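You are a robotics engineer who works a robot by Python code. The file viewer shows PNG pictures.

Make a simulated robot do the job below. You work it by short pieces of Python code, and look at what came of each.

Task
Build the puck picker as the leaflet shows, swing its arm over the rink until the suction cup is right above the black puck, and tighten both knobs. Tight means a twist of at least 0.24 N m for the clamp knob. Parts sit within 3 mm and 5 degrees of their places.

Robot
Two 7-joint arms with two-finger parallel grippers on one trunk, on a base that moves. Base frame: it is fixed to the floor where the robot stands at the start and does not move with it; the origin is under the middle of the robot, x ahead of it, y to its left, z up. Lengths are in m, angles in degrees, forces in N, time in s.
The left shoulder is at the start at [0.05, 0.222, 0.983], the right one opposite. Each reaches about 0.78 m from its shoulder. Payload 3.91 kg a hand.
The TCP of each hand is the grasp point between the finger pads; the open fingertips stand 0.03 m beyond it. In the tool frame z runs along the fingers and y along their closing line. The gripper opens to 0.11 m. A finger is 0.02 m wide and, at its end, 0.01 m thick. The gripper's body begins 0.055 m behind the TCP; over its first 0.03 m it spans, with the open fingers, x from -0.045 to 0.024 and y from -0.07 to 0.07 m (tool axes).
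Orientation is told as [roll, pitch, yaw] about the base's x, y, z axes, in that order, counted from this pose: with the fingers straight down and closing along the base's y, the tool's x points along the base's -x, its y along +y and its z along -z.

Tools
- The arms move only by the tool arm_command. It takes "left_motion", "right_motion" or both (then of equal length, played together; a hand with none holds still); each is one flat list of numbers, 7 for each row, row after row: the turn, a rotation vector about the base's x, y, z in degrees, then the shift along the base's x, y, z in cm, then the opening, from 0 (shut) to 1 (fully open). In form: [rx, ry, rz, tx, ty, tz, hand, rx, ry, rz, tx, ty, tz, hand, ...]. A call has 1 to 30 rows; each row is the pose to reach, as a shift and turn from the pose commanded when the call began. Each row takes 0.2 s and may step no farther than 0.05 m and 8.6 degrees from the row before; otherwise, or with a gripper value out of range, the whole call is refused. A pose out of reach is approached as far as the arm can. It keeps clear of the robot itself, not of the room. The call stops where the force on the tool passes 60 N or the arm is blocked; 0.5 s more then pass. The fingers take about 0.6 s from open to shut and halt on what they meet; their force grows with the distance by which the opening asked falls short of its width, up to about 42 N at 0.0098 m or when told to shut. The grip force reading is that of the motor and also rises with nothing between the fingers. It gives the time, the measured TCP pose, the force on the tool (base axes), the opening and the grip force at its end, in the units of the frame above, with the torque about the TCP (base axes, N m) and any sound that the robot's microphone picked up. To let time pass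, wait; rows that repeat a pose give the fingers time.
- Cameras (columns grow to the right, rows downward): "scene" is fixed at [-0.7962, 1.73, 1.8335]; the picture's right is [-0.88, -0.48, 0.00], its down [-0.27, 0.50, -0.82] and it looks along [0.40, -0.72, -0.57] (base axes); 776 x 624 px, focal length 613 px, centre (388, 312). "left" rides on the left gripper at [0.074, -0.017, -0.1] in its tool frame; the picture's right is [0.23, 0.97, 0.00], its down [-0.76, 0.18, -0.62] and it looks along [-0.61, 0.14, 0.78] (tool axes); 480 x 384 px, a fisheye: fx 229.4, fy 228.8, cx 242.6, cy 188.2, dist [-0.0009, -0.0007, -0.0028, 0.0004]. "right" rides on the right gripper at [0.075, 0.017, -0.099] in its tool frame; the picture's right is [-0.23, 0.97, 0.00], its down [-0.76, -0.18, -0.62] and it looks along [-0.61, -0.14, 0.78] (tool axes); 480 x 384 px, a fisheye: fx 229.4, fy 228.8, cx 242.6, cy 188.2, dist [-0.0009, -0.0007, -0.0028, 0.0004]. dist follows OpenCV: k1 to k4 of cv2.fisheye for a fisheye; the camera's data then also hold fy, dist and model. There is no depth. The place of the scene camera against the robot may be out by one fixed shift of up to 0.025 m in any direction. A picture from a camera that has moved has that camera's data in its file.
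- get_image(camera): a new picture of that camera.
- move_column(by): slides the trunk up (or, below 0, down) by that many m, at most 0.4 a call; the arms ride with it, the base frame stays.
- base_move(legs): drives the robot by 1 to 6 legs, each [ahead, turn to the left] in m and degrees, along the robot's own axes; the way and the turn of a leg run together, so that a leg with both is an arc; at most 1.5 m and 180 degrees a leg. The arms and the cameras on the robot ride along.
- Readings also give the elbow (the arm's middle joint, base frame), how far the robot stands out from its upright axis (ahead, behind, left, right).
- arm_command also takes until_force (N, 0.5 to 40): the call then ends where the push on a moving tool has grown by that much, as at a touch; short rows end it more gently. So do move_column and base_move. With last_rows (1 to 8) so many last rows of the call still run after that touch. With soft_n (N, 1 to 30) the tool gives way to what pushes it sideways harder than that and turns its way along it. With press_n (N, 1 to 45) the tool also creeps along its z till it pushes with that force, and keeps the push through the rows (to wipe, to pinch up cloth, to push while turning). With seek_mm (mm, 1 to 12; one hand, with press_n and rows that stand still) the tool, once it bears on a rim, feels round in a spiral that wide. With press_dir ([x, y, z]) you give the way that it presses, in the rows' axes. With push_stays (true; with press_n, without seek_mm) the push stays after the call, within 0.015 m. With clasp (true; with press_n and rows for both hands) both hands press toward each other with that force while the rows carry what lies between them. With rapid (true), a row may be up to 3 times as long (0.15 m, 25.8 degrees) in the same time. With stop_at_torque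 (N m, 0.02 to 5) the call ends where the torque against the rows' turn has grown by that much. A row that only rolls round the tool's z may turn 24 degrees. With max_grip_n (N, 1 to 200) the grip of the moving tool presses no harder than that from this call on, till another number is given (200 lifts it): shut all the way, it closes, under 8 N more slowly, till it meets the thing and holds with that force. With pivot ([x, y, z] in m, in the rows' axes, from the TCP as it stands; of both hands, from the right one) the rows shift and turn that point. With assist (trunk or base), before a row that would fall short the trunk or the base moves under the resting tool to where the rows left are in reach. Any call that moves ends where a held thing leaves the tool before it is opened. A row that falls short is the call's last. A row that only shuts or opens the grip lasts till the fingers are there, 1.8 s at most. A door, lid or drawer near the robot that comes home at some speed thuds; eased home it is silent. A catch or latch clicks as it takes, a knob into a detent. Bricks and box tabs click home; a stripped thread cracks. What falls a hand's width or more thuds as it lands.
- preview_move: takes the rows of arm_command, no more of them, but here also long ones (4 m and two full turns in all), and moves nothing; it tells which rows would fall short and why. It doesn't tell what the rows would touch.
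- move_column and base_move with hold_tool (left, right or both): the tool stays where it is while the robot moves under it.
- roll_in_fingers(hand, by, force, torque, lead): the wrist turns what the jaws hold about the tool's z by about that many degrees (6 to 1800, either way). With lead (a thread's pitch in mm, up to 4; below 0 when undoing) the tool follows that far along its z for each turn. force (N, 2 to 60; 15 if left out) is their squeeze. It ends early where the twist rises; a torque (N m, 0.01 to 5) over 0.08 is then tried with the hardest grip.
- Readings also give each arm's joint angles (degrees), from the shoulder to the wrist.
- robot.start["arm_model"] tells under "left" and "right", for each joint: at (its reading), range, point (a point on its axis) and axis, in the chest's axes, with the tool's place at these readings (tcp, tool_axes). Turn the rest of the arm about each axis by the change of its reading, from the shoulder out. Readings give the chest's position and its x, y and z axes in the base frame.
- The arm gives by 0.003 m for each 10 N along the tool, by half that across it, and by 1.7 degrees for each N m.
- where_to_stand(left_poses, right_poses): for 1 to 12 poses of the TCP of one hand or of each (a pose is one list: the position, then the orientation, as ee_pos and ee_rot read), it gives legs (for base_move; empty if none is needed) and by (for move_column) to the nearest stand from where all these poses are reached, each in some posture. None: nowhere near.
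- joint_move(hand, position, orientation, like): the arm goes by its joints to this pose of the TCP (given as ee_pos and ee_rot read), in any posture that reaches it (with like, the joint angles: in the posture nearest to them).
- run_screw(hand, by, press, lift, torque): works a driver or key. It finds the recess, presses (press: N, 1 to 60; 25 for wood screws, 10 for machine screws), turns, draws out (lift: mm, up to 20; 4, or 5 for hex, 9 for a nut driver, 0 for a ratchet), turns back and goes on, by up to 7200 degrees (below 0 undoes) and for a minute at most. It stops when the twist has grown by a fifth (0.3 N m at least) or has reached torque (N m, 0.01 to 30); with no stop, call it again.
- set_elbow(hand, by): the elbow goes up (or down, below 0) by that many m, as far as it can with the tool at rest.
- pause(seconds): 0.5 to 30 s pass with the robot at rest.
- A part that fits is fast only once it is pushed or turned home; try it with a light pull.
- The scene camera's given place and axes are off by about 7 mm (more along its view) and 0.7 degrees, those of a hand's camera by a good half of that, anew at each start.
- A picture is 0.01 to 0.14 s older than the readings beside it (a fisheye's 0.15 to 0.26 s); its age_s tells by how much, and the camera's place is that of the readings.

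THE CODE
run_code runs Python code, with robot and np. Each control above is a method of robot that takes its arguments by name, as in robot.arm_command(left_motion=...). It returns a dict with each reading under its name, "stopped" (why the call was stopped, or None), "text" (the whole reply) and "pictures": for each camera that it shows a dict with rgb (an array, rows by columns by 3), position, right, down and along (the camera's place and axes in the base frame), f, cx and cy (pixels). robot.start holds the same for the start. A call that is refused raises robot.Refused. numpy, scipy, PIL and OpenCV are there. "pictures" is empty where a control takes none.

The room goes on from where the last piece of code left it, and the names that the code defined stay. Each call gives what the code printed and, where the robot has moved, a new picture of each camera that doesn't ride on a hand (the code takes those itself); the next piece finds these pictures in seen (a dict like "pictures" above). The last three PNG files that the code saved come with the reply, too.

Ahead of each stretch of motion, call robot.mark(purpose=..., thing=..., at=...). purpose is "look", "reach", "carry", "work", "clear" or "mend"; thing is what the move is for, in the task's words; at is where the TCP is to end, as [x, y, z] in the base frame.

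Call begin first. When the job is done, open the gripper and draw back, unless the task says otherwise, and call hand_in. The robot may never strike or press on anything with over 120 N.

Request:
begin()

```text
The code runs in /workdir/runs/start0.
time_s: 0.0
left_ee_pos: [0.2584, 0.1055, 1.2084]
left_ee_rot: [-0.2, -0.1, 0.1]
left_force: [0.8, -0.2, -0.2]
left_moment: [0.01, 0.0, 0.02]
left_finger_gap: 0.11
left_finger_force: 0.1
left_joint angles: [168.0, 21.5, -113.3, 78.2, -21.6, 115.2, -122.5]
left_elbow: [0.1171, 0.3148, 1.261]
right_ee_pos: [0.3794, -0.1376, 1.1873]
right_ee_rot: [0.0, -0.1, 0.0]
right_force: [-0.1, -0.4, 0.5]
right_moment: [0.02, 0.02, -0.05]
right_finger_gap: 0.1102
right_finger_force: 0.0
right_joint angles: [154.5, 18.2, -118.5, 63.1, -34.5, 115.2, -138.1]
right_elbow: [0.1815, -0.2976, 1.2389]
trunk travel left (down, up): [-0.225, 0.257]
robot x, y, heading: [0.0026, -0.0007, 0.1]
stands out: [0.427, 0.293, 0.387, 0.373]
chest position: [-0.0002, -0.0008, 0.9831]
chest axes: [[1.0, 0.0, 0.0], [0.0, 1.0, 0.0], [0.0, 0.0, 1.0]]
at 0 s; pictures: scene
```

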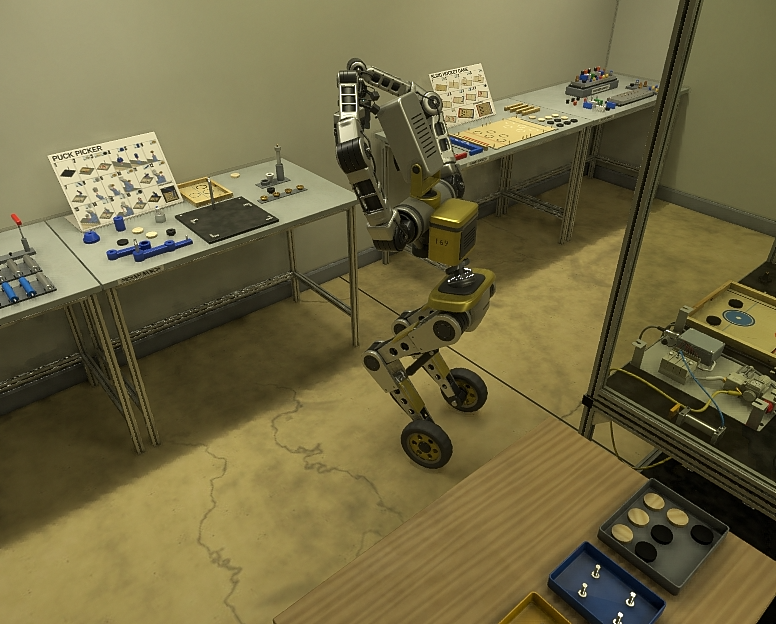

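```python
from PIL import Image
import json
s=robot.start
print(s.keys())
for k,v in s.items():
    if k not in('pictures','text'): print(k,v)
print({k:{a:b for a,b in v.items() if a!='rgb'} for k,v in s['pictures'].items()})
im=Image.fromarray(s['pictures']['scene']['rgb'])
im.crop((30,110,370,300)).resize((1700,950),Image.LANCZOS).save('a.png')
for c in('left','right'):
    r=robot.get_image(camera=c)
    print(r.keys())
    p=r['pictures'][c]
    print({a:b for a,b in p.items() if a!='rgb'})
    Image.fromarray(p['rgb']).resize((960,768),Image.LANCZOS).save(c+'.png')
```

```text
dict_keys(['stopped', 'text', 'time_s', 'left_ee_pos', 'left_ee_rot', 'left_force', 'left_moment', 'left_finger_gap', 'left_finger_force', 'left_joint angles', 'left_elbow', 'right_ee_pos', 'right_ee_rot', 'right_force', 'right_moment', 'right_finger_gap', 'right_finger_force', 'right_joint angles', 'right_elbow', 'trunk travel left (down, up)', 'robot x, y, heading', 'stands out', 'chest position', 'chest axes', 'pictures', 'arm_model'])
stopped None
time_s 0.0
left_ee_pos [0.2584, 0.1055, 1.2084]
left_ee_rot [-0.2, -0.1, 0.1]
left_force [0.8, -0.2, -0.2]
left_moment [0.01, 0.0, 0.02]
left_finger_gap 0.11
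left_finger_force 0.1
left_joint angles [168.0, 21.5, -113.3, 78.2, -21.6, 115.2, -122.5]
left_elbow [0.1171, 0.3148, 1.261]
right_ee_pos [0.3794, -0.1376, 1.1873]
right_ee_rot [0.0, -0.1, 0.0]
right_force [-0.1, -0.4, 0.5]
right_moment [0.02, 0.02, -0.05]
right_finger_gap 0.1102
right_finger_force 0.0
right_joint angles [154.5, 18.2, -118.5, 63.1, -34.5, 115.2, -138.1]
right_elbow [0.1815, -0.2976, 1.2389]
trunk travel left (down, up) [-0.225, 0.257]
robot x, y, heading [0.0026, -0.0007, 0.1]
stands out [0.427, 0.293, 0.387, 0.373]
chest position [-0.0002, -0.0008, 0.9831]
chest axes [[1.0, 0.0, 0.0], [0.0, 1.0, 0.0], [0.0, 0.0, 1.0]]
arm_model {'left': {'at': [167.95, 21.52, -113.29, 78.21, -21.59, 115.16, -122.46], 'range': [[-66.0, 170.0], [-23.0, 147.0], [-147.0, 147.0], [2.0, 144.0], [-164.0, 164.0], [-115.0, 115.0], [-172.0, 172.0]], 'point': [[0.05, 0.1578, 0.0], [0.05, 0.2222, 0.0], [0.0673, 0.255, 0.0812], [0.1169, 0.3143, 0.2757], [0.1638, 0.2548, 0.3319], [0.2591, 0.1057, 0.4156], [0.2592, 0.1055, 0.3606]], 'axis': [[0.0, -1.0, 0.0], [-0.978, 0.0, 0.2087], [-0.1942, -0.3668, -0.9098], [0.868, 0.3679, -0.3336], [-0.4871, 0.7615, -0.4276], [0.8427, 0.5384, -0.0011], [-0.0005, 0.0028, 1.0]], 'slides': [False, False, False, False, False, False, False], 'tcp': [0.2592, 0.1051, 0.2256], 'tool_axes': [[-1.0, -0.002, -0.0005], [-0.002, 1.0, -0.0028], [0.0005, -0.0028, -1.0]]}, 'right': {'at': [154.5, 18.18, -118.47, 63.11, -34.5, 115.16, -138.14], 'range': [[-66.0, 170.0], [-23.0, 147.0], [-147.0, 147.0], [2.0, 144.0], [-164.0, 164.0], [-115.0, 115.0], [-172.0, 172.0]], 'point': [[0.05, -0.1578, 0.0], [0.05, -0.2222, 0.0], [0.0865, -0.2501, 0.0766], [0.1827, -0.2984, 0.256], [0.2471, -0.2559, 0.3102], [0.3791, -0.1376, 0.3936], [0.3792, -0.1376, 0.3386]], 'axis': [[0.0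, -1.0, 0.0], [0.9026, 0.0, -0.4305], [0.409, -0.312, 0.8575], [-0.7294, 0.4529, 0.5127], [0.674, 0.6037, 0.4257], [-0.6673, 0.7448, 0.0002], [0.0003, 0.0005, -1.0]], 'slides': [False, False, False, False, False, False, False], 'tcp': [0.3792, -0.1375, 0.2036], 'tool_axes': [[-1.0, 0.0, -0.0003], [0.0, 1.0, 0.0005], [0.0003, 0.0005, -1.0]]}}
{'scene': {'position': array([-0.7962,  1.73  ,  1.8335]), 'right': array([-0.8761, -0.482 ,  0.    ]), 'down': array([-0.2727,  0.4956, -0.8246]), 'along': array([ 0.3975, -0.7225, -0.5657]), 'f': 612.7, 'cx': 388.0, 'cy': 312.0, 'age_s': 0.043}, 'right': {'position': array([ 0.3046, -0.1215,  1.2863]), 'right': array([ 2.276e-01,  9.737e-01, -7.000e-04]), 'down': array([ 0.761 , -0.1774,  0.624 ]), 'along': array([ 0.6075, -0.1426, -0.7814]), 'f': 229.4, 'cx': 242.6, 'cy': 188.2, 'fy': 228.8, 'dist': array([-0.0009, -0.0007, -0.0028,  0.0004]), 'model': 'fisheye', 'age_s': 0.204}, 'left': {'position': array([0.1848, 0.0868, 1.3076]), 'right': array([-0.2289,  0.9735, -0.0028]), 'down': array([0.7601, 0.1805, 0.6242]), 'along': array([ 0.6081,  0.1408, -0.7812]), 'f': 229.4, 'cx': 242.6, 'cy': 188.2, 'fy': 228.8, 'dist': array([-0.0009, -0.0007, -0.0028,  0.0004]), 'model': 'fisheye', 'age_s': 0.16}}
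dict_keys(['stopped', 'text', 'taken', 'pictures'])
{'position': array([0.1848, 0.0868, 1.3076]), 'right': array([-0.2289,  0.9735, -0.0028]), 'down': array([0.7601, 0.1805, 0.6242]), 'along': array([ 0.6081,  0.1408, -0.7812]), 'f': 229.4, 'cx': 242.6, 'cy': 188.2, 'fy': 228.8, 'dist': array([-0.0009, -0.0007, -0.0028,  0.0004]), 'model': 'fisheye', 'age_s': 0.16}
dict_keys(['stopped', 'text', 'taken', 'pictures'])
{'position': array([ 0.3046, -0.1215,  1.2863]), 'right': array([ 2.276e-01,  9.737e-01, -7.000e-04]), 'down': array([ 0.761 , -0.1774,  0.624 ]), 'along': array([ 0.6075, -0.1426, -0.7814]), 'f': 229.4, 'cx': 242.6, 'cy': 188.2, 'fy': 228.8, 'dist': array([-0.0009, -0.0007, -0.0028,  0.0004]), 'model': 'fisheye', 'age_s': 0.204}
at 0 s; pictures: a.png, left.png, right.png
```

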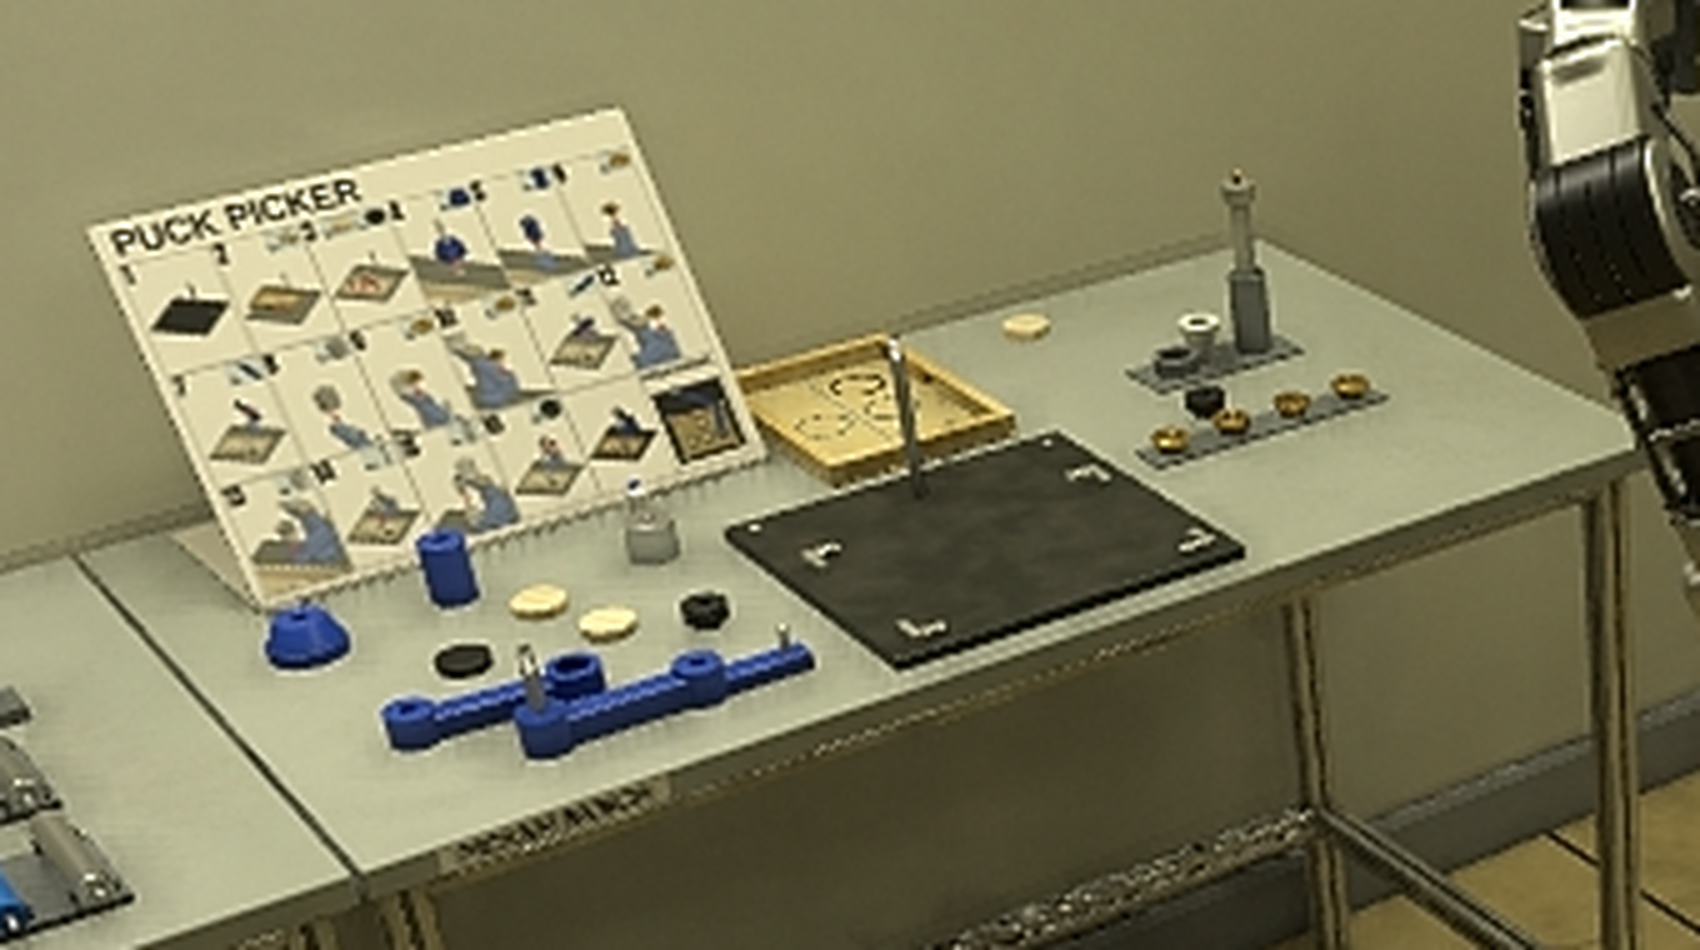

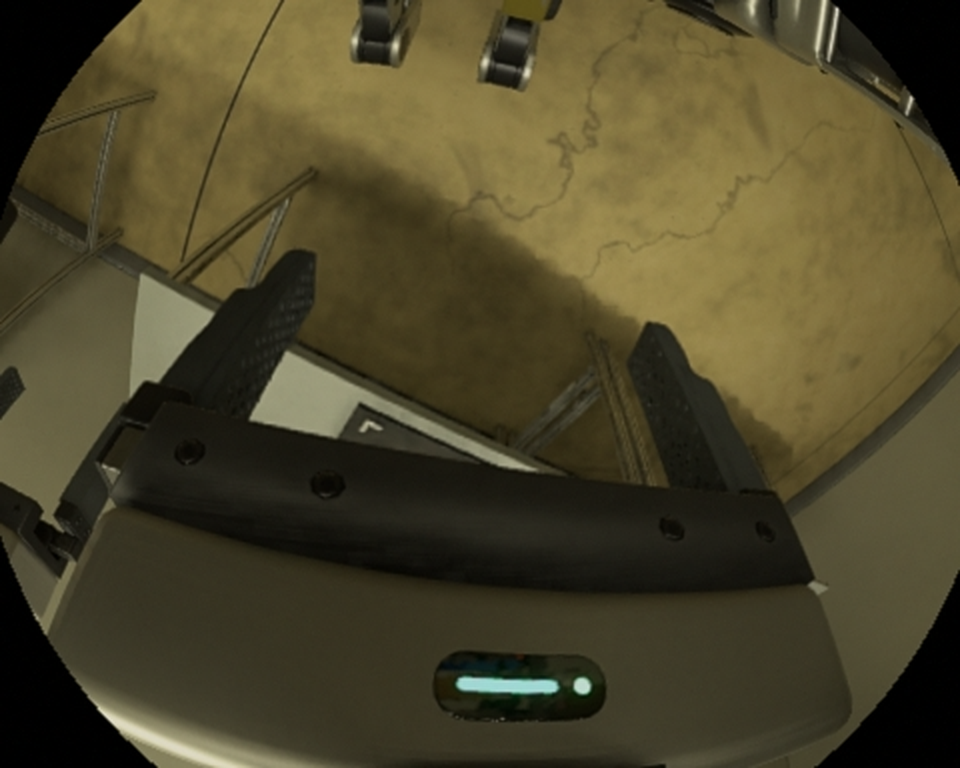

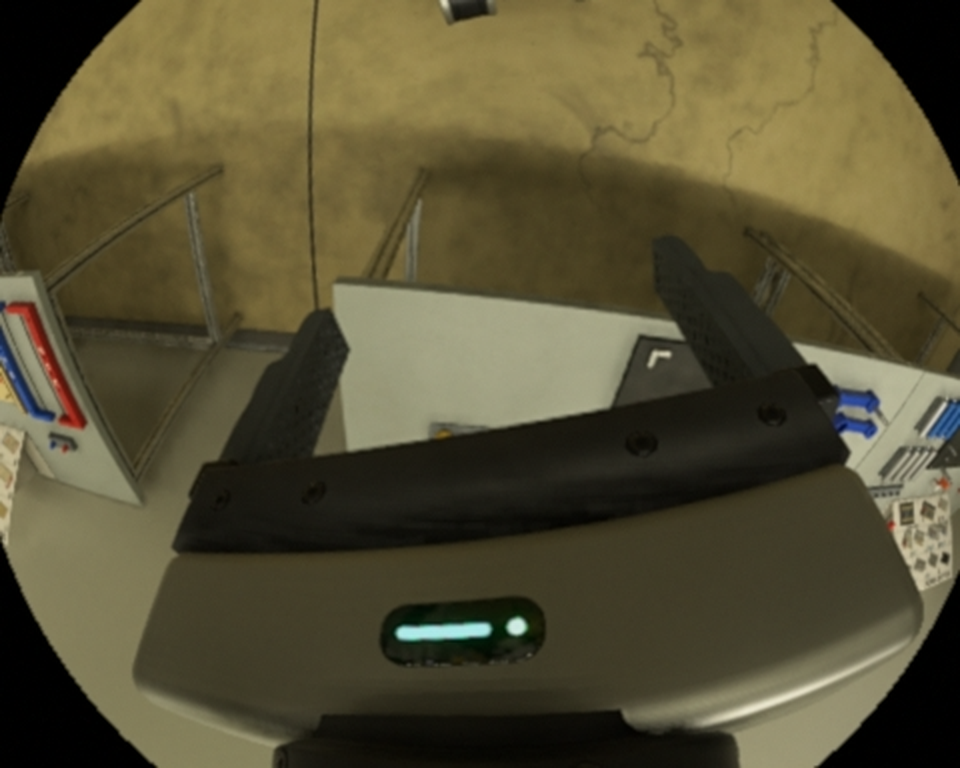

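```python
import cv2
from scipy.spatial.transform import Rotation as Rot
def ray(p,u,v):
    if p.get('model')=='fisheye':
        x=(u-p['cx'])/p['f']; y=(v-p['cy'])/p['fy']
        td=np.hypot(x,y); th=td; k=p['dist']
        for _ in range(10):
            th=td/(1+k[0]*th**2+k[1]*th**4+k[2]*th**6+k[3]*th**8)
        sc=np.sin(th)/max(td,1e-9)
        d=np.array([x*sc,y*sc,np.cos(th)])
    else:
        d=np.array([(u-p['cx'])/p['f'],(v-p['cy'])/p['f'],1.]); d/=np.linalg.norm(d)
    return d[0]*np.array(p['right'])+d[1]*np.array(p['down'])+d[2]*np.array(p['along'])
def onz(p,u,v,z):
    d=ray(p,u,v); o=np.array(p['position']); return o+d*(z-o[2])/d[2]
def proj(p,X):
    X=np.atleast_2d(np.array(X,float))-np.array(p['position'])
    c=np.stack([X@np.array(p['right']),X@np.array(p['down']),X@np.array(p['along'])],1)
    if p.get('model')=='fisheye':
        r=np.hypot(c[:,0],c[:,1]); th=np.arctan2(r,c[:,2]); k=p['dist']
        td=th*(1+k[0]*th**2+k[1]*th**4+k[2]*th**6+k[3]*th**8)
        sc=td/np.maximum(r,1e-9)
        out=np.stack([p['cx']+p['f']*c[:,0]*sc,p['cy']+p['fy']*c[:,1]*sc],1)
    else:
        out=np.stack([p['cx']+p['f']*c[:,0]/c[:,2],p['cy']+p['f']*c[:,1]/c[:,2]],1)
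    return out
def tri(obs):
    A=np.zeros((3,3));b=np.zeros(3)
    for p,u,v in obs:
        d=ray(p,u,v);M=np.eye(3)-np.outer(d,d);A+=M;b+=M@np.array(p['position'])
    X=np.linalg.solve(A,b)
    return X,[np.round(proj(p,X)[0]-[u,v],1) for p,u,v in obs]
np.set_printoptions(precision=4,suppress=True,linewidth=160)
S0=s['pictures']['scene'];L0=s['pictures']['left'];R0=s['pictures']['right']
print('foot',onz(S0,355,347,0),onz(S0,158,445,0),onz(S0,143,452,0))
print(tri([(S0,358,197),(R0,335/2,283/2)]))
print(tri([(S0,30+1243/5,110+548/5),(R0,640/2,336/2),(L0,360/2,404/2)]))
for z in(0.75,0.8,0.85):
    print(z)
    for n,(u,v) in dict(FR=(1640,440),FL=(360,875),BL=(78,555),BR=(1255,240),pl1=(1243,548),pl2=(900,660),pl3=(728,530),pl4=(1058,432),leafL=(260,610),leafR=(768,460),rink=(830,475),nuts=(1230,425),foot=(305,650),arm=(545,745)).items():
        print(n,onz(S0,30+u/5,110+v/5,z))
```

```text
foot [ 0.4877 -0.2693 -0.    ] [0.8464 0.6615 0.    ] [0.8705 0.7173 0.    ]
(array([ 0.5225, -0.3887,  0.7336]), [array([-0.7, -0. ]), array([-0.8, -0.7])])
(array([0.6706, 0.0035, 0.7781]), [array([-4.9, -4.9]), array([-2.2, -2. ]), array([ 1.3, -6.2])])
0.75
FR [ 0.4946 -0.3491  0.75  ]
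FL [0.879 0.667 0.75 ]
BL [1.4714 0.4423 0.75  ]
BR [ 1.0751 -0.5761  0.75  ]
pl1 [ 0.6647 -0.0159  0.75  ]
pl2 [0.7738 0.2613 0.75  ]
pl3 [1.0504 0.1586 0.75  ]
pl4 [ 0.9429 -0.1215  0.75  ]
leafL [1.2634 0.4373 0.75  ]
leafR [1.1202 0.042  0.75  ]
rink [1.0529 0.0393 0.75  ]
nuts [ 0.8221 -0.2049  0.75  ]
foot [1.1781 0.4655 0.75  ]
arm [0.907  0.4819 0.75  ]
0.8
FR [ 0.435  -0.2532  0.8   ]
FL [0.8017 0.716  0.8   ]
BL [1.3667 0.5018 0.8   ]
BR [ 0.9887 -0.4697  0.8   ]
pl1 [0.5973 0.0646 0.8   ]
pl2 [0.7013 0.3291 0.8   ]
pl3 [0.9652 0.2311 0.8   ]
pl4 [ 0.8627 -0.0361  0.8   ]
leafL [1.1683 0.4969 0.8   ]
leafR [1.0318 0.1199 0.8   ]
rink [0.9676 0.1173 0.8   ]
nuts [ 0.7474 -0.1156  0.8   ]
foot [1.087  0.5239 0.8   ]
arm [0.8284 0.5395 0.8   ]
0.85
FR [ 0.3754 -0.1572  0.85  ]
FL [0.7244 0.7651 0.85  ]
BL [1.2621 0.5612 0.85  ]
BR [ 0.9023 -0.3633  0.85  ]
pl1 [0.5298 0.1452 0.85  ]
pl2 [0.6289 0.3969 0.85  ]
pl3 [0.88   0.3036 0.85  ]
pl4 [0.7824 0.0493 0.85  ]
leafL [1.0733 0.5566 0.85  ]
leafR [0.9434 0.1978 0.85  ]
rink [0.8822 0.1954 0.85  ]
nuts [ 0.6727 -0.0263  0.85  ]
foot [0.9959 0.5822 0.85  ]
arm [0.7498 0.5971 0.85  ]
at 0 s; pictures: none, as the robot has not moved
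```

```python
import datetime,time,pickle
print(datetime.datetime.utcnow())
def grab(c,n=4):
    ps=[robot.get_image(camera=c)['pictures'][c] for _ in range(n)]
    p=dict(ps[-1]); p['rgb']=np.mean([q['rgb'].astype(float) for q in ps],0).round().astype(np.uint8)
    return p
t=time.time();S0=grab('scene',8);print(time.time()-t)
im=Image.fromarray(S0['rgb'])
im.crop((40,125,200,240)).resize((1600,1150),Image.BICUBIC).save('a.png')
im.crop((170,135,320,250)).resize((1500,1150),Image.BICUBIC).save('b.png')
im.crop((320,40,520,480)).resize((600,1320),Image.BICUBIC).save('c.png')
z=0.74
A=onz(S0,30+260/5,110+610/5,z);B=onz(S0,30+768/5,110+460/5,z)
e=(A-B)/np.linalg.norm(A-B);print(A,B,e,np.linalg.norm(A-B))
for P,(u,v) in((A,(88,228)),(B,(622,107))):
    d=ray(S0,30+u/5,110+v/5);o=S0['position'];t=((P-o)@e)/(d@e);print(o+t*d,o+t*d-P)
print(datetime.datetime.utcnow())
```

```text
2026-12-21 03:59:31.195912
7.58492112159729
[1.2824 0.4253 0.74  ] [1.1379 0.0264 0.74  ] [0.3405 0.9402 0.    ] 0.4242730992017243
[1.4365 0.3695 1.0021] [ 0.1541 -0.0558  0.2621]
[ 1.288  -0.0279  1.0053] [ 0.1501 -0.0543  0.2653]
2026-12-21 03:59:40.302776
at 0 s; pictures: a.png, b.png, c.png
```

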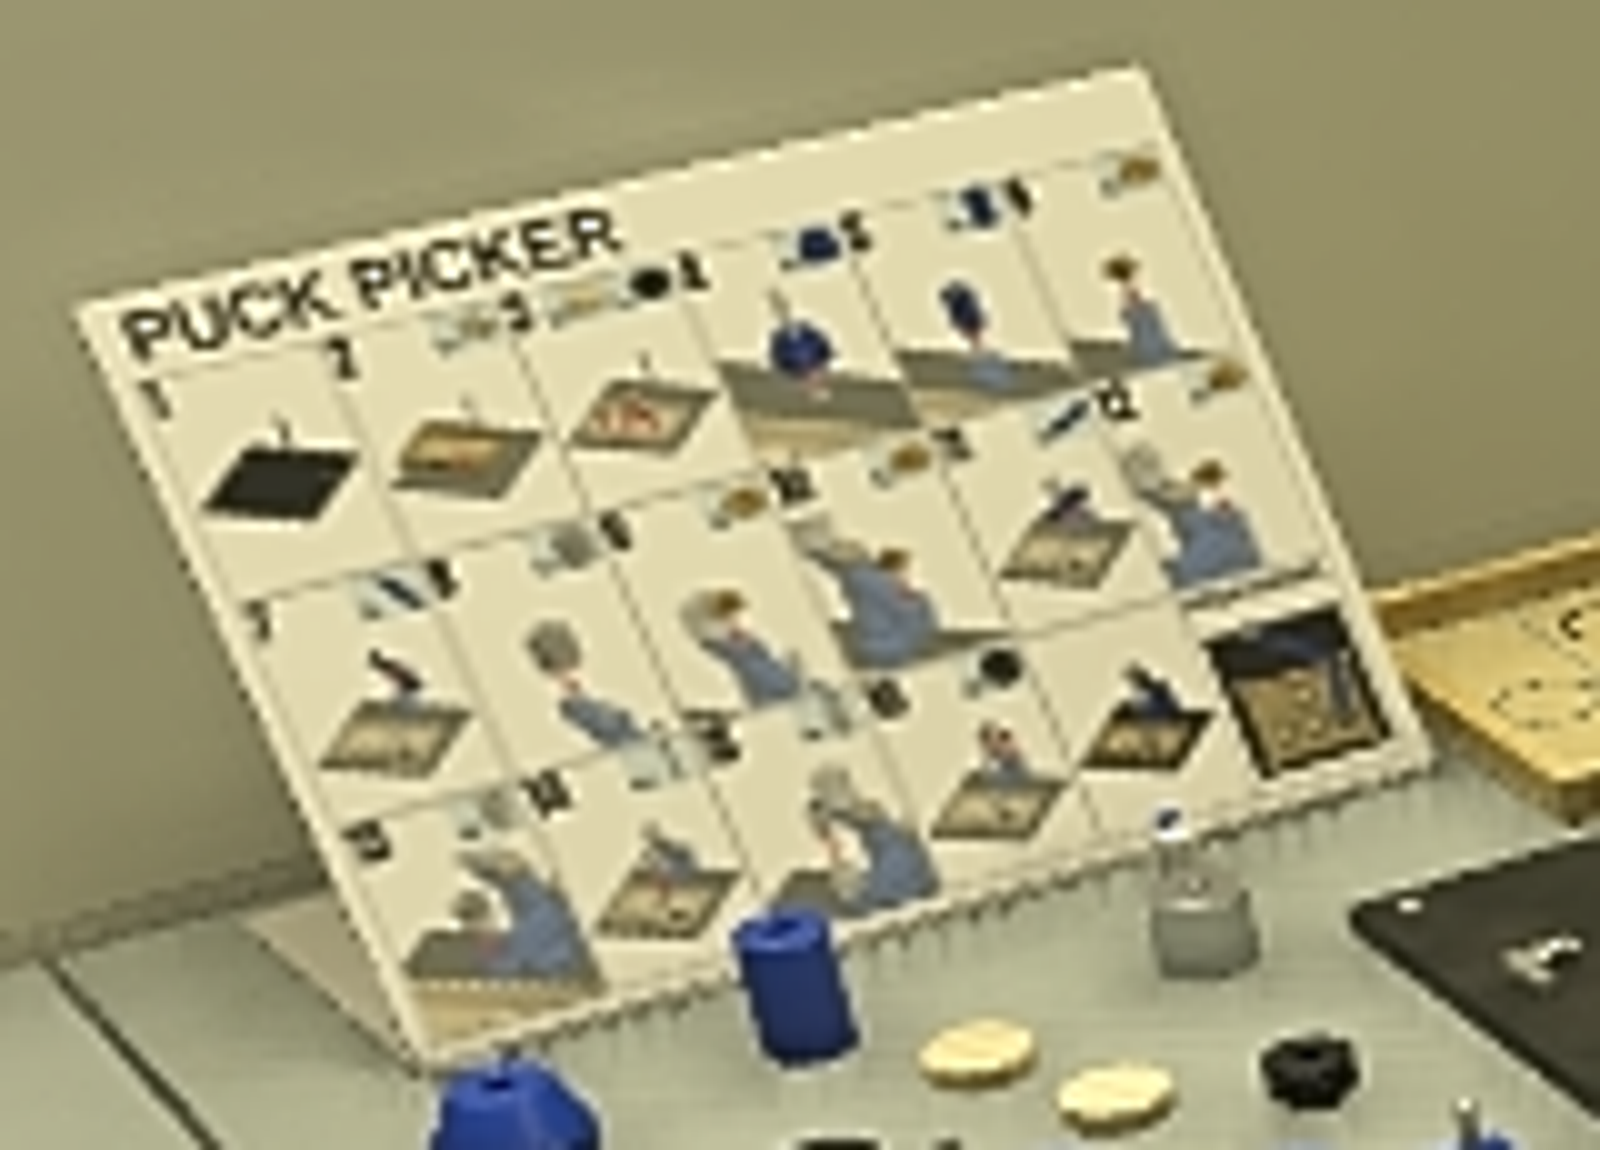

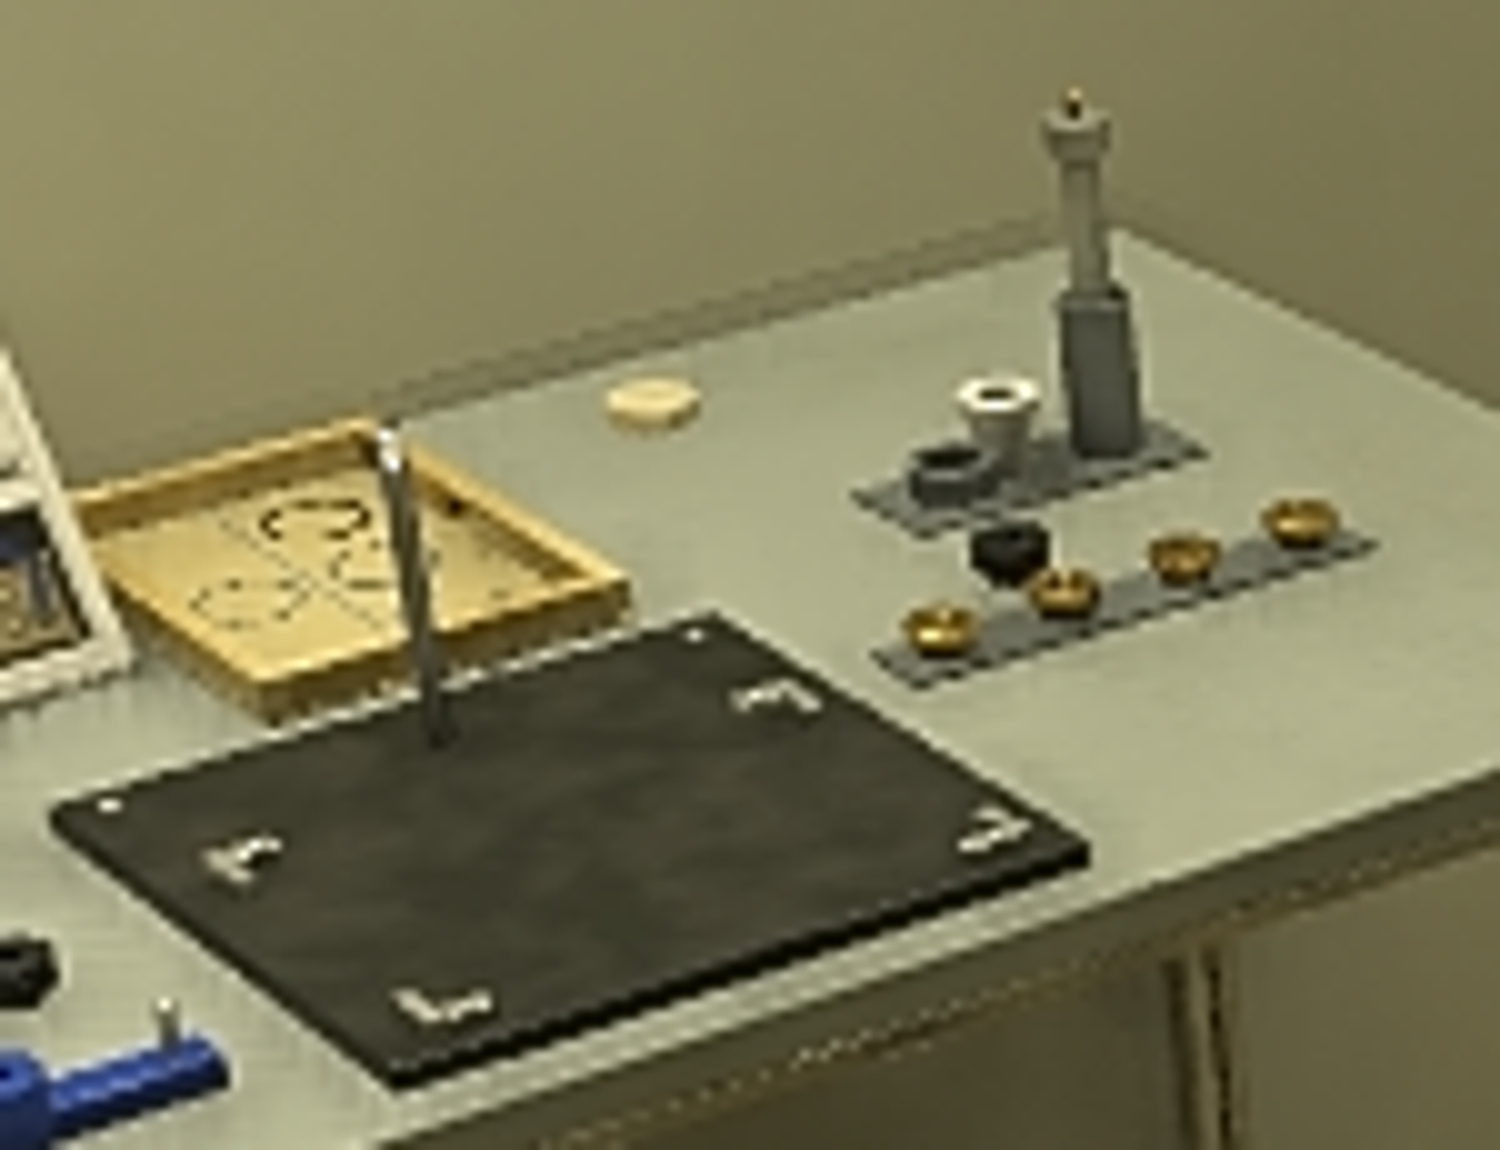

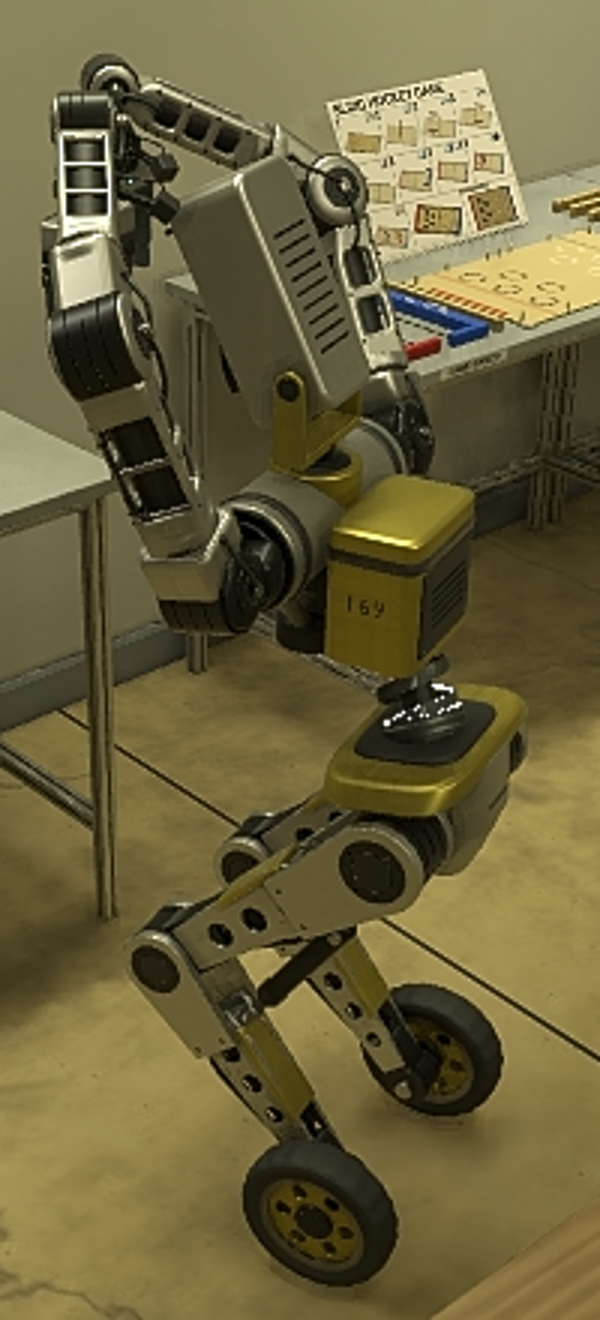

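```python
from scipy.optimize import least_squares
AM=s['arm_model']
R0T=np.array([[-1,0,0],[0,1,0],[0,0,-1.]])
def rpy2R(r): return Rot.from_euler('xyz',r,degrees=True).as_matrix()@R0T
def R2rpy(R): return Rot.from_matrix(R@R0T.T).as_euler('xyz',degrees=True)
def fk(h,q,allp=False):
    m=AM[h];R=np.eye(3);t=np.zeros(3);pts=[]
    for i in range(7):
        a=np.array(m['axis'][i]);a=a/np.linalg.norm(a);p=np.array(m['point'][i])
        pts.append(R@p+t)
        Ri=Rot.from_rotvec(a*np.radians(q[i]-m['at'][i])).as_matrix()
        t=R@(p-Ri@p)+t;R=R@Ri
    P=R@np.array(m['tcp'])+t;RR=R@np.array(m['tool_axes']).T
    return (P,RR,pts) if allp else (P,RR)
for h in('left','right'):
    P,RR,pts=fk(h,[0,0,0,0,0,0,0],True);print(h,P,RR,np.array(pts))
HD=-20.4
nv=np.array([np.cos(np.radians(HD)),np.sin(np.radians(HD)),0]);uv=np.array([-nv[1],nv[0],0])
def T(X): X=np.array(X);return np.stack([X@nv,X@uv,X[...,2]],-1)
def W(n,u,z): return n*nv+u*uv+np.array([0,0,z])
for n,(u,v) in dict(FR=(1640,440),FL=(360,875),BL=(78,555),BR=(1255,240),pl1=(1243,555),pl2=(900,668),pl3=(728,538),pl4=(1058,438),post=(920,500),leafL=(260,610),leafR=(768,460),rinkFL=(830,485),rinkFR=(1013,432),rinkBR=(882,350),w1=(1168,452),w4=(1350,398),knobR=(1205,410),cup=(1175,370),bush=(1200,355),plunger=(1252,345),puckR=(1026,330),foot=(305,650),spacer=(452,595),p1=(538,605),p2=(607,627),pb=(463,664),knobL=(705,617),weight=(652,550),armA=(545,745),armB=(705,695),armC=(800,665),foreA=(412,738),foreB=(577,685)).items():
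    print(n,T(onz(S0,30+u/5,110+v/5,0.74)))
```

```text
left [ 0.05    0.2222 -0.7755] [[-1.      0.      0.0001]
 [ 0.      1.     -0.    ]
 [-0.0001 -0.     -1.    ]] [[ 0.05    0.1578  0.    ]
 [ 0.05    0.2222  0.    ]
 [ 0.05    0.2223 -0.0893]
 [ 0.0701  0.2223 -0.2976]
 [ 0.0501  0.2222 -0.3898]
 [ 0.0501  0.2223 -0.5855]
 [ 0.05    0.2222 -0.6405]]
right [ 0.0499 -0.2222 -0.7756] [[-1.     -0.     -0.    ]
 [-0.      1.     -0.0001]
 [ 0.     -0.0001 -1.    ]] [[ 0.05   -0.1578  0.    ]
 [ 0.05   -0.2222  0.    ]
 [ 0.05   -0.2222 -0.0893]
 [ 0.07   -0.2222 -0.2976]
 [ 0.05   -0.2222 -0.3897]
 [ 0.05   -0.2223 -0.5856]
 [ 0.0499 -0.2222 -0.6406]]
FR [ 0.6031 -0.1687  0.74  ]
FL [0.6093 0.9278 0.74  ]
BL [1.2487 0.9236 0.74  ]
BR [ 1.232  -0.1792  0.74  ]
pl1 [0.6359 0.2133 0.74  ]
pl2 [0.6408 0.513  0.74  ]
pl3 [0.9362 0.5137 0.74  ]
pl4 [0.9359 0.2107 0.74  ]
post [0.8999 0.361  0.74  ]
leafL [1.0537 0.8457 0.74  ]
leafR [1.0574 0.4214 0.74  ]
rinkFL [0.9761 0.4043 0.74  ]
rinkFR [0.9727 0.234  0.74  ]
rinkBR [1.2158 0.2342 0.74  ]
w1 [0.8483 0.1539 0.74  ]
w4 [ 0.8428 -0.0297  0.74  ]
knobR [0.9043 0.0822 0.74  ]
cup [0.9993 0.0548 0.74  ]
bush [1.0146 0.019  0.74  ]
plunger [ 1.0037 -0.0299  0.74  ]
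puckR [1.1722 0.11   0.74  ]
foot [0.9631 0.8424 0.74  ]
spacer [0.9815 0.7226 0.74  ]
p1 [0.9205 0.6782 0.74  ]
p2 [0.8494 0.6527 0.74  ]
pb [0.8622 0.76   0.74  ]
knobL [0.816  0.5882 0.74  ]
weight [0.9555 0.5698 0.74  ]
armA [0.7009 0.7625 0.74  ]
armB [0.6966 0.6426 0.74  ]
armC [0.6944 0.5679 0.74  ]
foreA [0.7739 0.8314 0.74  ]
foreB [0.7737 0.7082 0.74  ]
at 0 s; pictures: none, as the robot has not moved
```

```python
def ony(p,u,v,y):
    d=ray(p,u,v); o=np.array(p['position']); return o+d*(y-o[1])/d[1]
for n,(u,v,y) in dict(pelvF=(325,790,0.1),pelvB=(440,815,0.1),knee=(160,965,0.22),kneeF=(128,960,0.22),hip=(372,870,0.2),wheel=(315,1222,0.22),blk=(278,640,0.03),waist=(410,690,0.0)).items():
    print(n,ony(S0,320+u/3,40+v/3,y))
def pose(n,u,z,yaw=0,pitch=0,roll=0): return list(W(n,u,z))+[roll,pitch,HD+yaw]
r=robot.where_to_stand(left_poses=[pose(0.963,0.842,0.77),pose(0.89,0.36,0.92),pose(0.70,0.68,0.77),pose(0.75,0.36,0.78)],right_poses=[pose(1.0,-0.03,0.89),pose(1.0,-0.03,0.95),pose(0.89,0.36,0.92),pose(0.98,0.32,0.78),pose(0.75,0.36,0.78)])
print(r)
r=robot.where_to_stand(left_poses=[pose(1.095,0.40,0.78)],right_poses=[pose(1.095,0.235,0.78)])
print(r)
```

```text
pelvF [-0.0603  0.1     0.6472]
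pelvB [-0.2038  0.1     0.6593]
knee [0.0961 0.22   0.4096]
kneeF [0.1419 0.22   0.3996]
hip [-0.1667  0.2     0.6332]
wheel [-0.1275  0.22    0.0749]
blk [0.0401 0.03   0.7852]
waist [-0.1174  0.      0.7467]
{'stopped': None, 'text': 'legs: None\nby: None', 'legs': None, 'by': None, 'pictures': {}}
{'stopped': None, 'text': 'legs: None\nby: None', 'legs': None, 'by': None, 'pictures': {}}
at 0 s; pictures: scene
```

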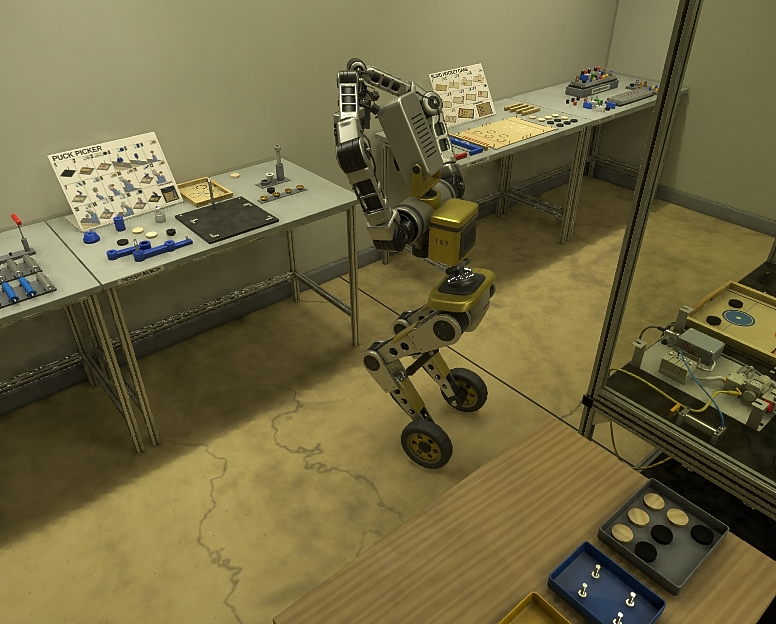

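```python
def legs2pose(legs,x=0,y=0,th=0):
    for d,a in legs:
        a=np.radians(a)
        if abs(a)<1e-6: x+=d*np.cos(th);y+=d*np.sin(th)
        else: x+=d/a*(np.sin(th+a)-np.sin(th));y+=-d/a*(np.cos(th+a)-np.cos(th))
        th+=a
    return x,y,np.degrees(th)
def wts(**k):
    r=robot.where_to_stand(**k)
    if r['legs'] is None: print('none');return
    x,y,th=legs2pose(r['legs']);print(r['legs'],r['by'],T(np.array([x,y,0])),th)
for n in(0.8,0.9,0.98,1.05,1.1,1.15):
    wts(right_poses=[pose(n,0.32,0.78)])
wts(left_poses=[pose(0.963,0.842,0.77),pose(0.89,0.36,0.92)])
wts(right_poses=[pose(1.0,-0.03,0.92),pose(0.89,0.36,0.92)])
wts(right_poses=[pose(0.98,0.32,0.78),pose(0.75,0.36,0.78)])
```

```text
[[0.0, 11.3], [0.3824, 0.0], [0.0, -11.3]] 0.0 [0.3254 0.2009 0.    ] 0.0
[[0.0, 18.4], [0.4743, 0.0], [0.0, -18.4]] 0.0 [0.3696 0.2972 0.    ] 0.0
[[0.0, 23.2], [0.5712, 0.0], [0.0, -23.2]] 0.0 [0.4136 0.3939 0.    ] 0.0
[[0.0, 20.6], [0.6408, 0.0], [0.0, -20.6]] -0.1 [0.4836 0.4204 0.    ] 0.0
[[0.0, 20.6], [0.6408, 0.0], [0.0, -5.6]] -0.1 [0.4836 0.4204 0.    ] 15.000000000000002
[[0.0, 20.6], [0.6408, 0.0], [0.0, 9.4]] -0.1 [0.4836 0.4204 0.    ] 30.000000000000004
[[0.0, 20.6], [0.6408, 0.0], [0.0, -50.6]] -0.1 [0.4836 0.4204 0.    ] -30.000000000000004
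[[0.0, 9.5], [0.4562, 0.0], [0.0, 5.5]] 0.0 [0.3955 0.2274 0.    ] 15.000000000000002
[[0.0, 23.2], [0.5712, 0.0], [0.0, -23.2]] 0.0 [0.4136 0.3939 0.    ] 0.0
at 0 s; pictures: scene
```

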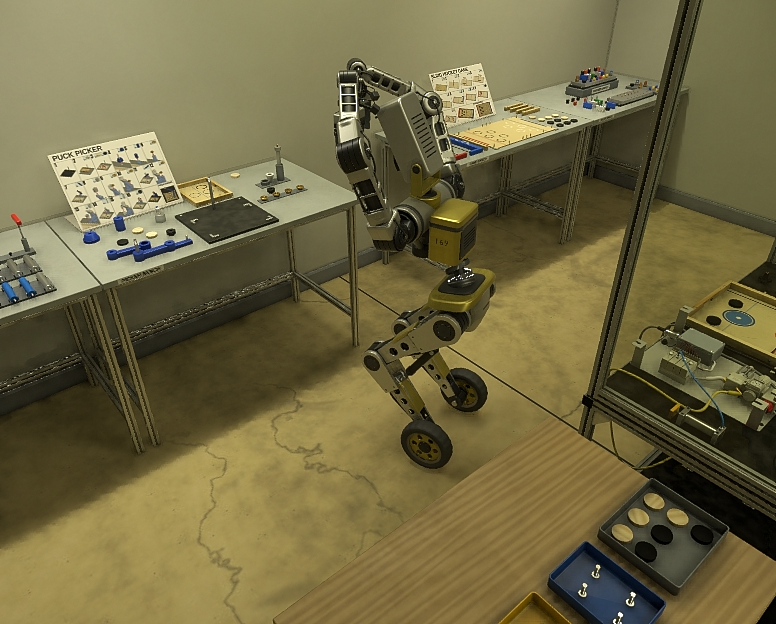

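```python
tg=W(0.39,0.385,0)
def f(x):
    a,d2=x
    X,Y,th=legs2pose([[0.18,a],[d2,HD-a]],0.0,0.0,0.0)
    return [X-tg[0],Y-tg[1]]
sol=least_squares(f,[50,0.4]).x;print(sol,f(sol))
robot.mark(purpose='reach',thing='the bench with the puck picker parts',at=list(W(0.39+0.38,0.385-0.137,1.187)))
r=robot.base_move(legs=[[0.18,float(sol[0])],[float(sol[1]),float(HD-sol[0])]])
print(r['text'])
PL=grab('left');PR=grab('right')
def show(p,name,sc=2.5,rot=True):
    im=Image.fromarray(p['rgb']).resize((int(480*sc),int(384*sc)),Image.BICUBIC)
    if rot: im=im.rotate(180)
    im.save(name)
show(PL,'left.png');show(PR,'right.png')
store={'L1':PL,'R1':PR}
```

```text
[62.5181  0.4139] [np.float64(-6.742495450851038e-12), np.float64(-6.729589108189771e-12)]
time_s: 6.9
left_ee_pos: [0.7879, 0.2025, 1.2083]
left_ee_rot: [-0.3, 0.0, -23.4]
left_force: [-0.7, 0.7, 0.1]
left_moment: [0.03, -0.02, 0.01]
left_finger_gap: 0.11
left_finger_force: 0.0
left_joint angles: [167.9, 21.6, -113.2, 78.2, -21.6, 115.2, -122.4]
left_elbow: [0.7404, 0.4484, 1.2582]
right_ee_pos: [0.8012, -0.0678, 1.1875]
right_ee_rot: [-0.1, 0.0, -23.5]
right_force: [-0.8, -0.1, -0.4]
right_moment: [0.01, 0.02, 0.01]
right_finger_gap: 0.1102
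right_finger_force: 0.0
right_joint angles: [154.4, 18.3, -118.3, 63.2, -34.6, 115.2, -138.0]
right_elbow: [0.5534, -0.1368, 1.2381]
trunk travel left (down, up): [-0.225, 0.257]
robot x, y, heading: [0.5088, 0.2085, -23.4]
stands out: [0.427, 0.293, 0.387, 0.373]
chest position: [0.5079, 0.2094, 0.9824]
chest axes: [[0.9171, -0.3988, 0.0], [0.3988, 0.9171, -0.0001], [0.0001, 0.0001, 1.0]]
cut short: leg 2
at 7 s; pictures: scene, left.png, right.png
```

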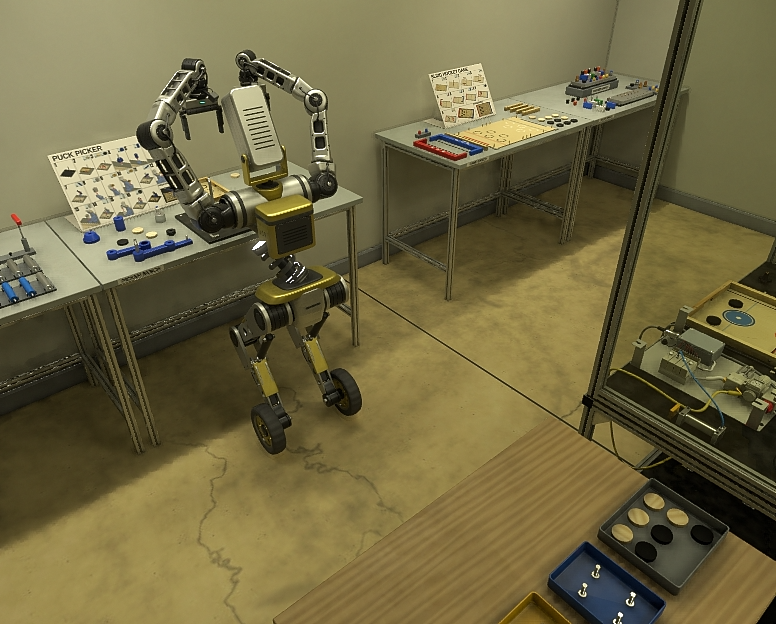

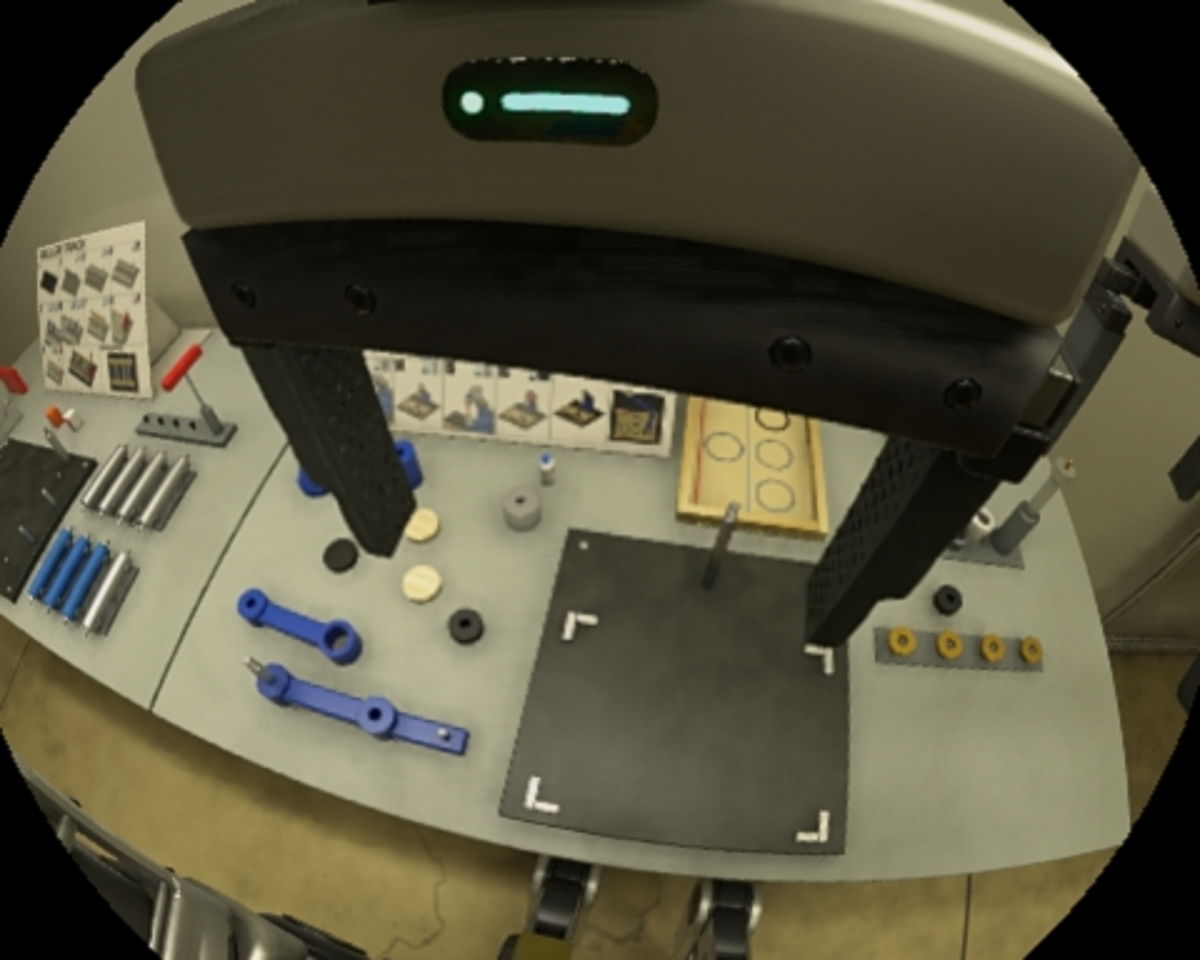

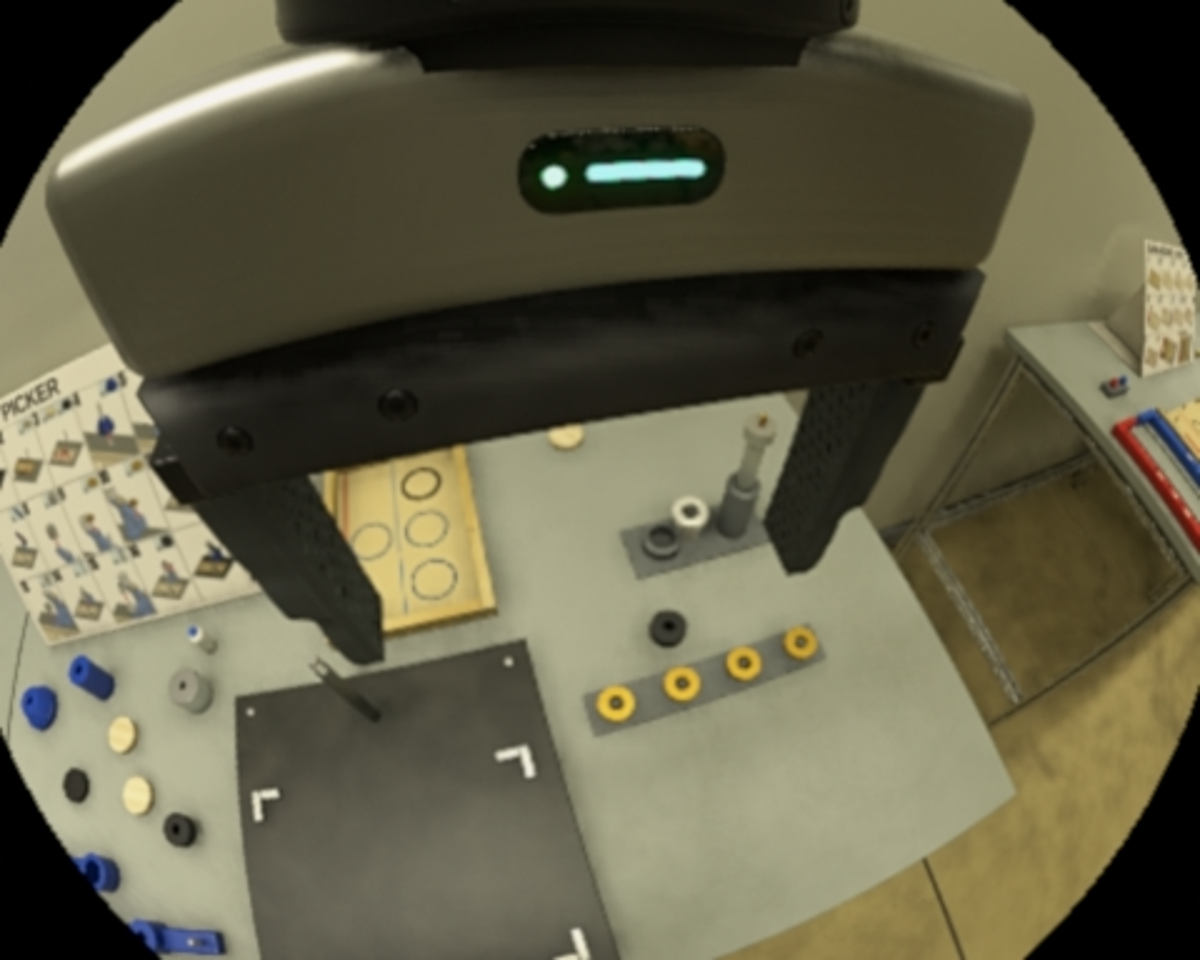

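```python
print(r['stopped'])
def d2r(x,y,sc=2.5): return 480-x/sc,384-y/sc
def triD(*obs):
    return tri([(p,*d2r(x,y)) for p,x,y in obs])
for n,(a,b) in dict(plBL=((570,530),(236,697)),screwL=((584,545),(250,712)),markBL=((570,617),(257,795)),markBR=((830,650),(526,750)),markFR=((826,838),(582,958)),posttop=((733,508),(315,662)),postbot=((709,585),(377,717)),w1=((902,640),(616,703)),w4=((1031,649),(800,642)),knobR=((948,597),(668,626)),corner=((1130,835),(1015,793)),puck=((422,582),(138,795)),rinkFR=((828,535),(497,612)),ring=((776,495),(435,579)),plung=((1069,464),(763,421))).items():
    X,e=triD((PL,*a),(PR,*b));print(n,T(X),e)
for x,y in((152,710),(400,825),(600,868),(850,880),(1130,838)): print(T(onz(PL,*d2r(x,y),0.74)))
```

```text
None
plBL [0.9183 0.5315 0.8133] [array([-0.4, -1.7]), array([1.1, 1.5])]
screwL [0.8991 0.5128 0.818 ] [array([-0.5, -1.9]), array([1.2, 1.7])]
markBL [0.8186 0.511  0.8159] [array([-0.5, -1.8]), array([1.2, 1.6])]
markBR [0.8155 0.262  0.8269] [array([-0.6, -1.7]), array([1.4, 1.6])]
markFR [0.6396 0.2642 0.8328] [array([-0.3, -0.8]), array([0.7, 0.7])]
posttop [0.8755 0.3856 0.9433] [array([-0.5, -2.1]), array([1.4, 2.1])]
postbot [0.8741 0.3835 0.8181] [array([-0.5, -1.9]), array([1.3, 1.8])]
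w1 [0.8354 0.1806 0.8241] [array([-0.5, -1.4]), array([1.2, 1.4])]
w4 [0.836  0.0058 0.8234] [array([-0.5, -1.1]), array([1.1, 1. ])]
knobR [0.8909 0.1155 0.8241] [array([-0.6, -1.5]), array([1.3, 1.5])]
corner [ 0.6091 -0.1327  0.8229] [array([-1. , -0.8]), array([1.6, 0.6])]
puck [0.829  0.667  0.8077] [array([-0.5, -2.2]), array([1.4, 1.8])]
rinkFR [0.9462 0.2589 0.8284] [array([-0.6, -2.2]), array([1.6, 2.2])]
ring [1.0057 0.3122 0.8109] [array([-0.5, -1.9]), array([1.3, 1.9])]
plung [0.9749 0.0158 0.9714] [array([-0.3, -1.4]), array([1. , 1.6])]
[0.6065 0.993  0.74  ]
[0.5962 0.6392 0.74  ]
[0.6005 0.4441 0.74  ]
[0.6065 0.199  0.74  ]
[ 0.6115 -0.2268  0.74  ]
at 7 s; pictures: none, as the robot has not moved
```

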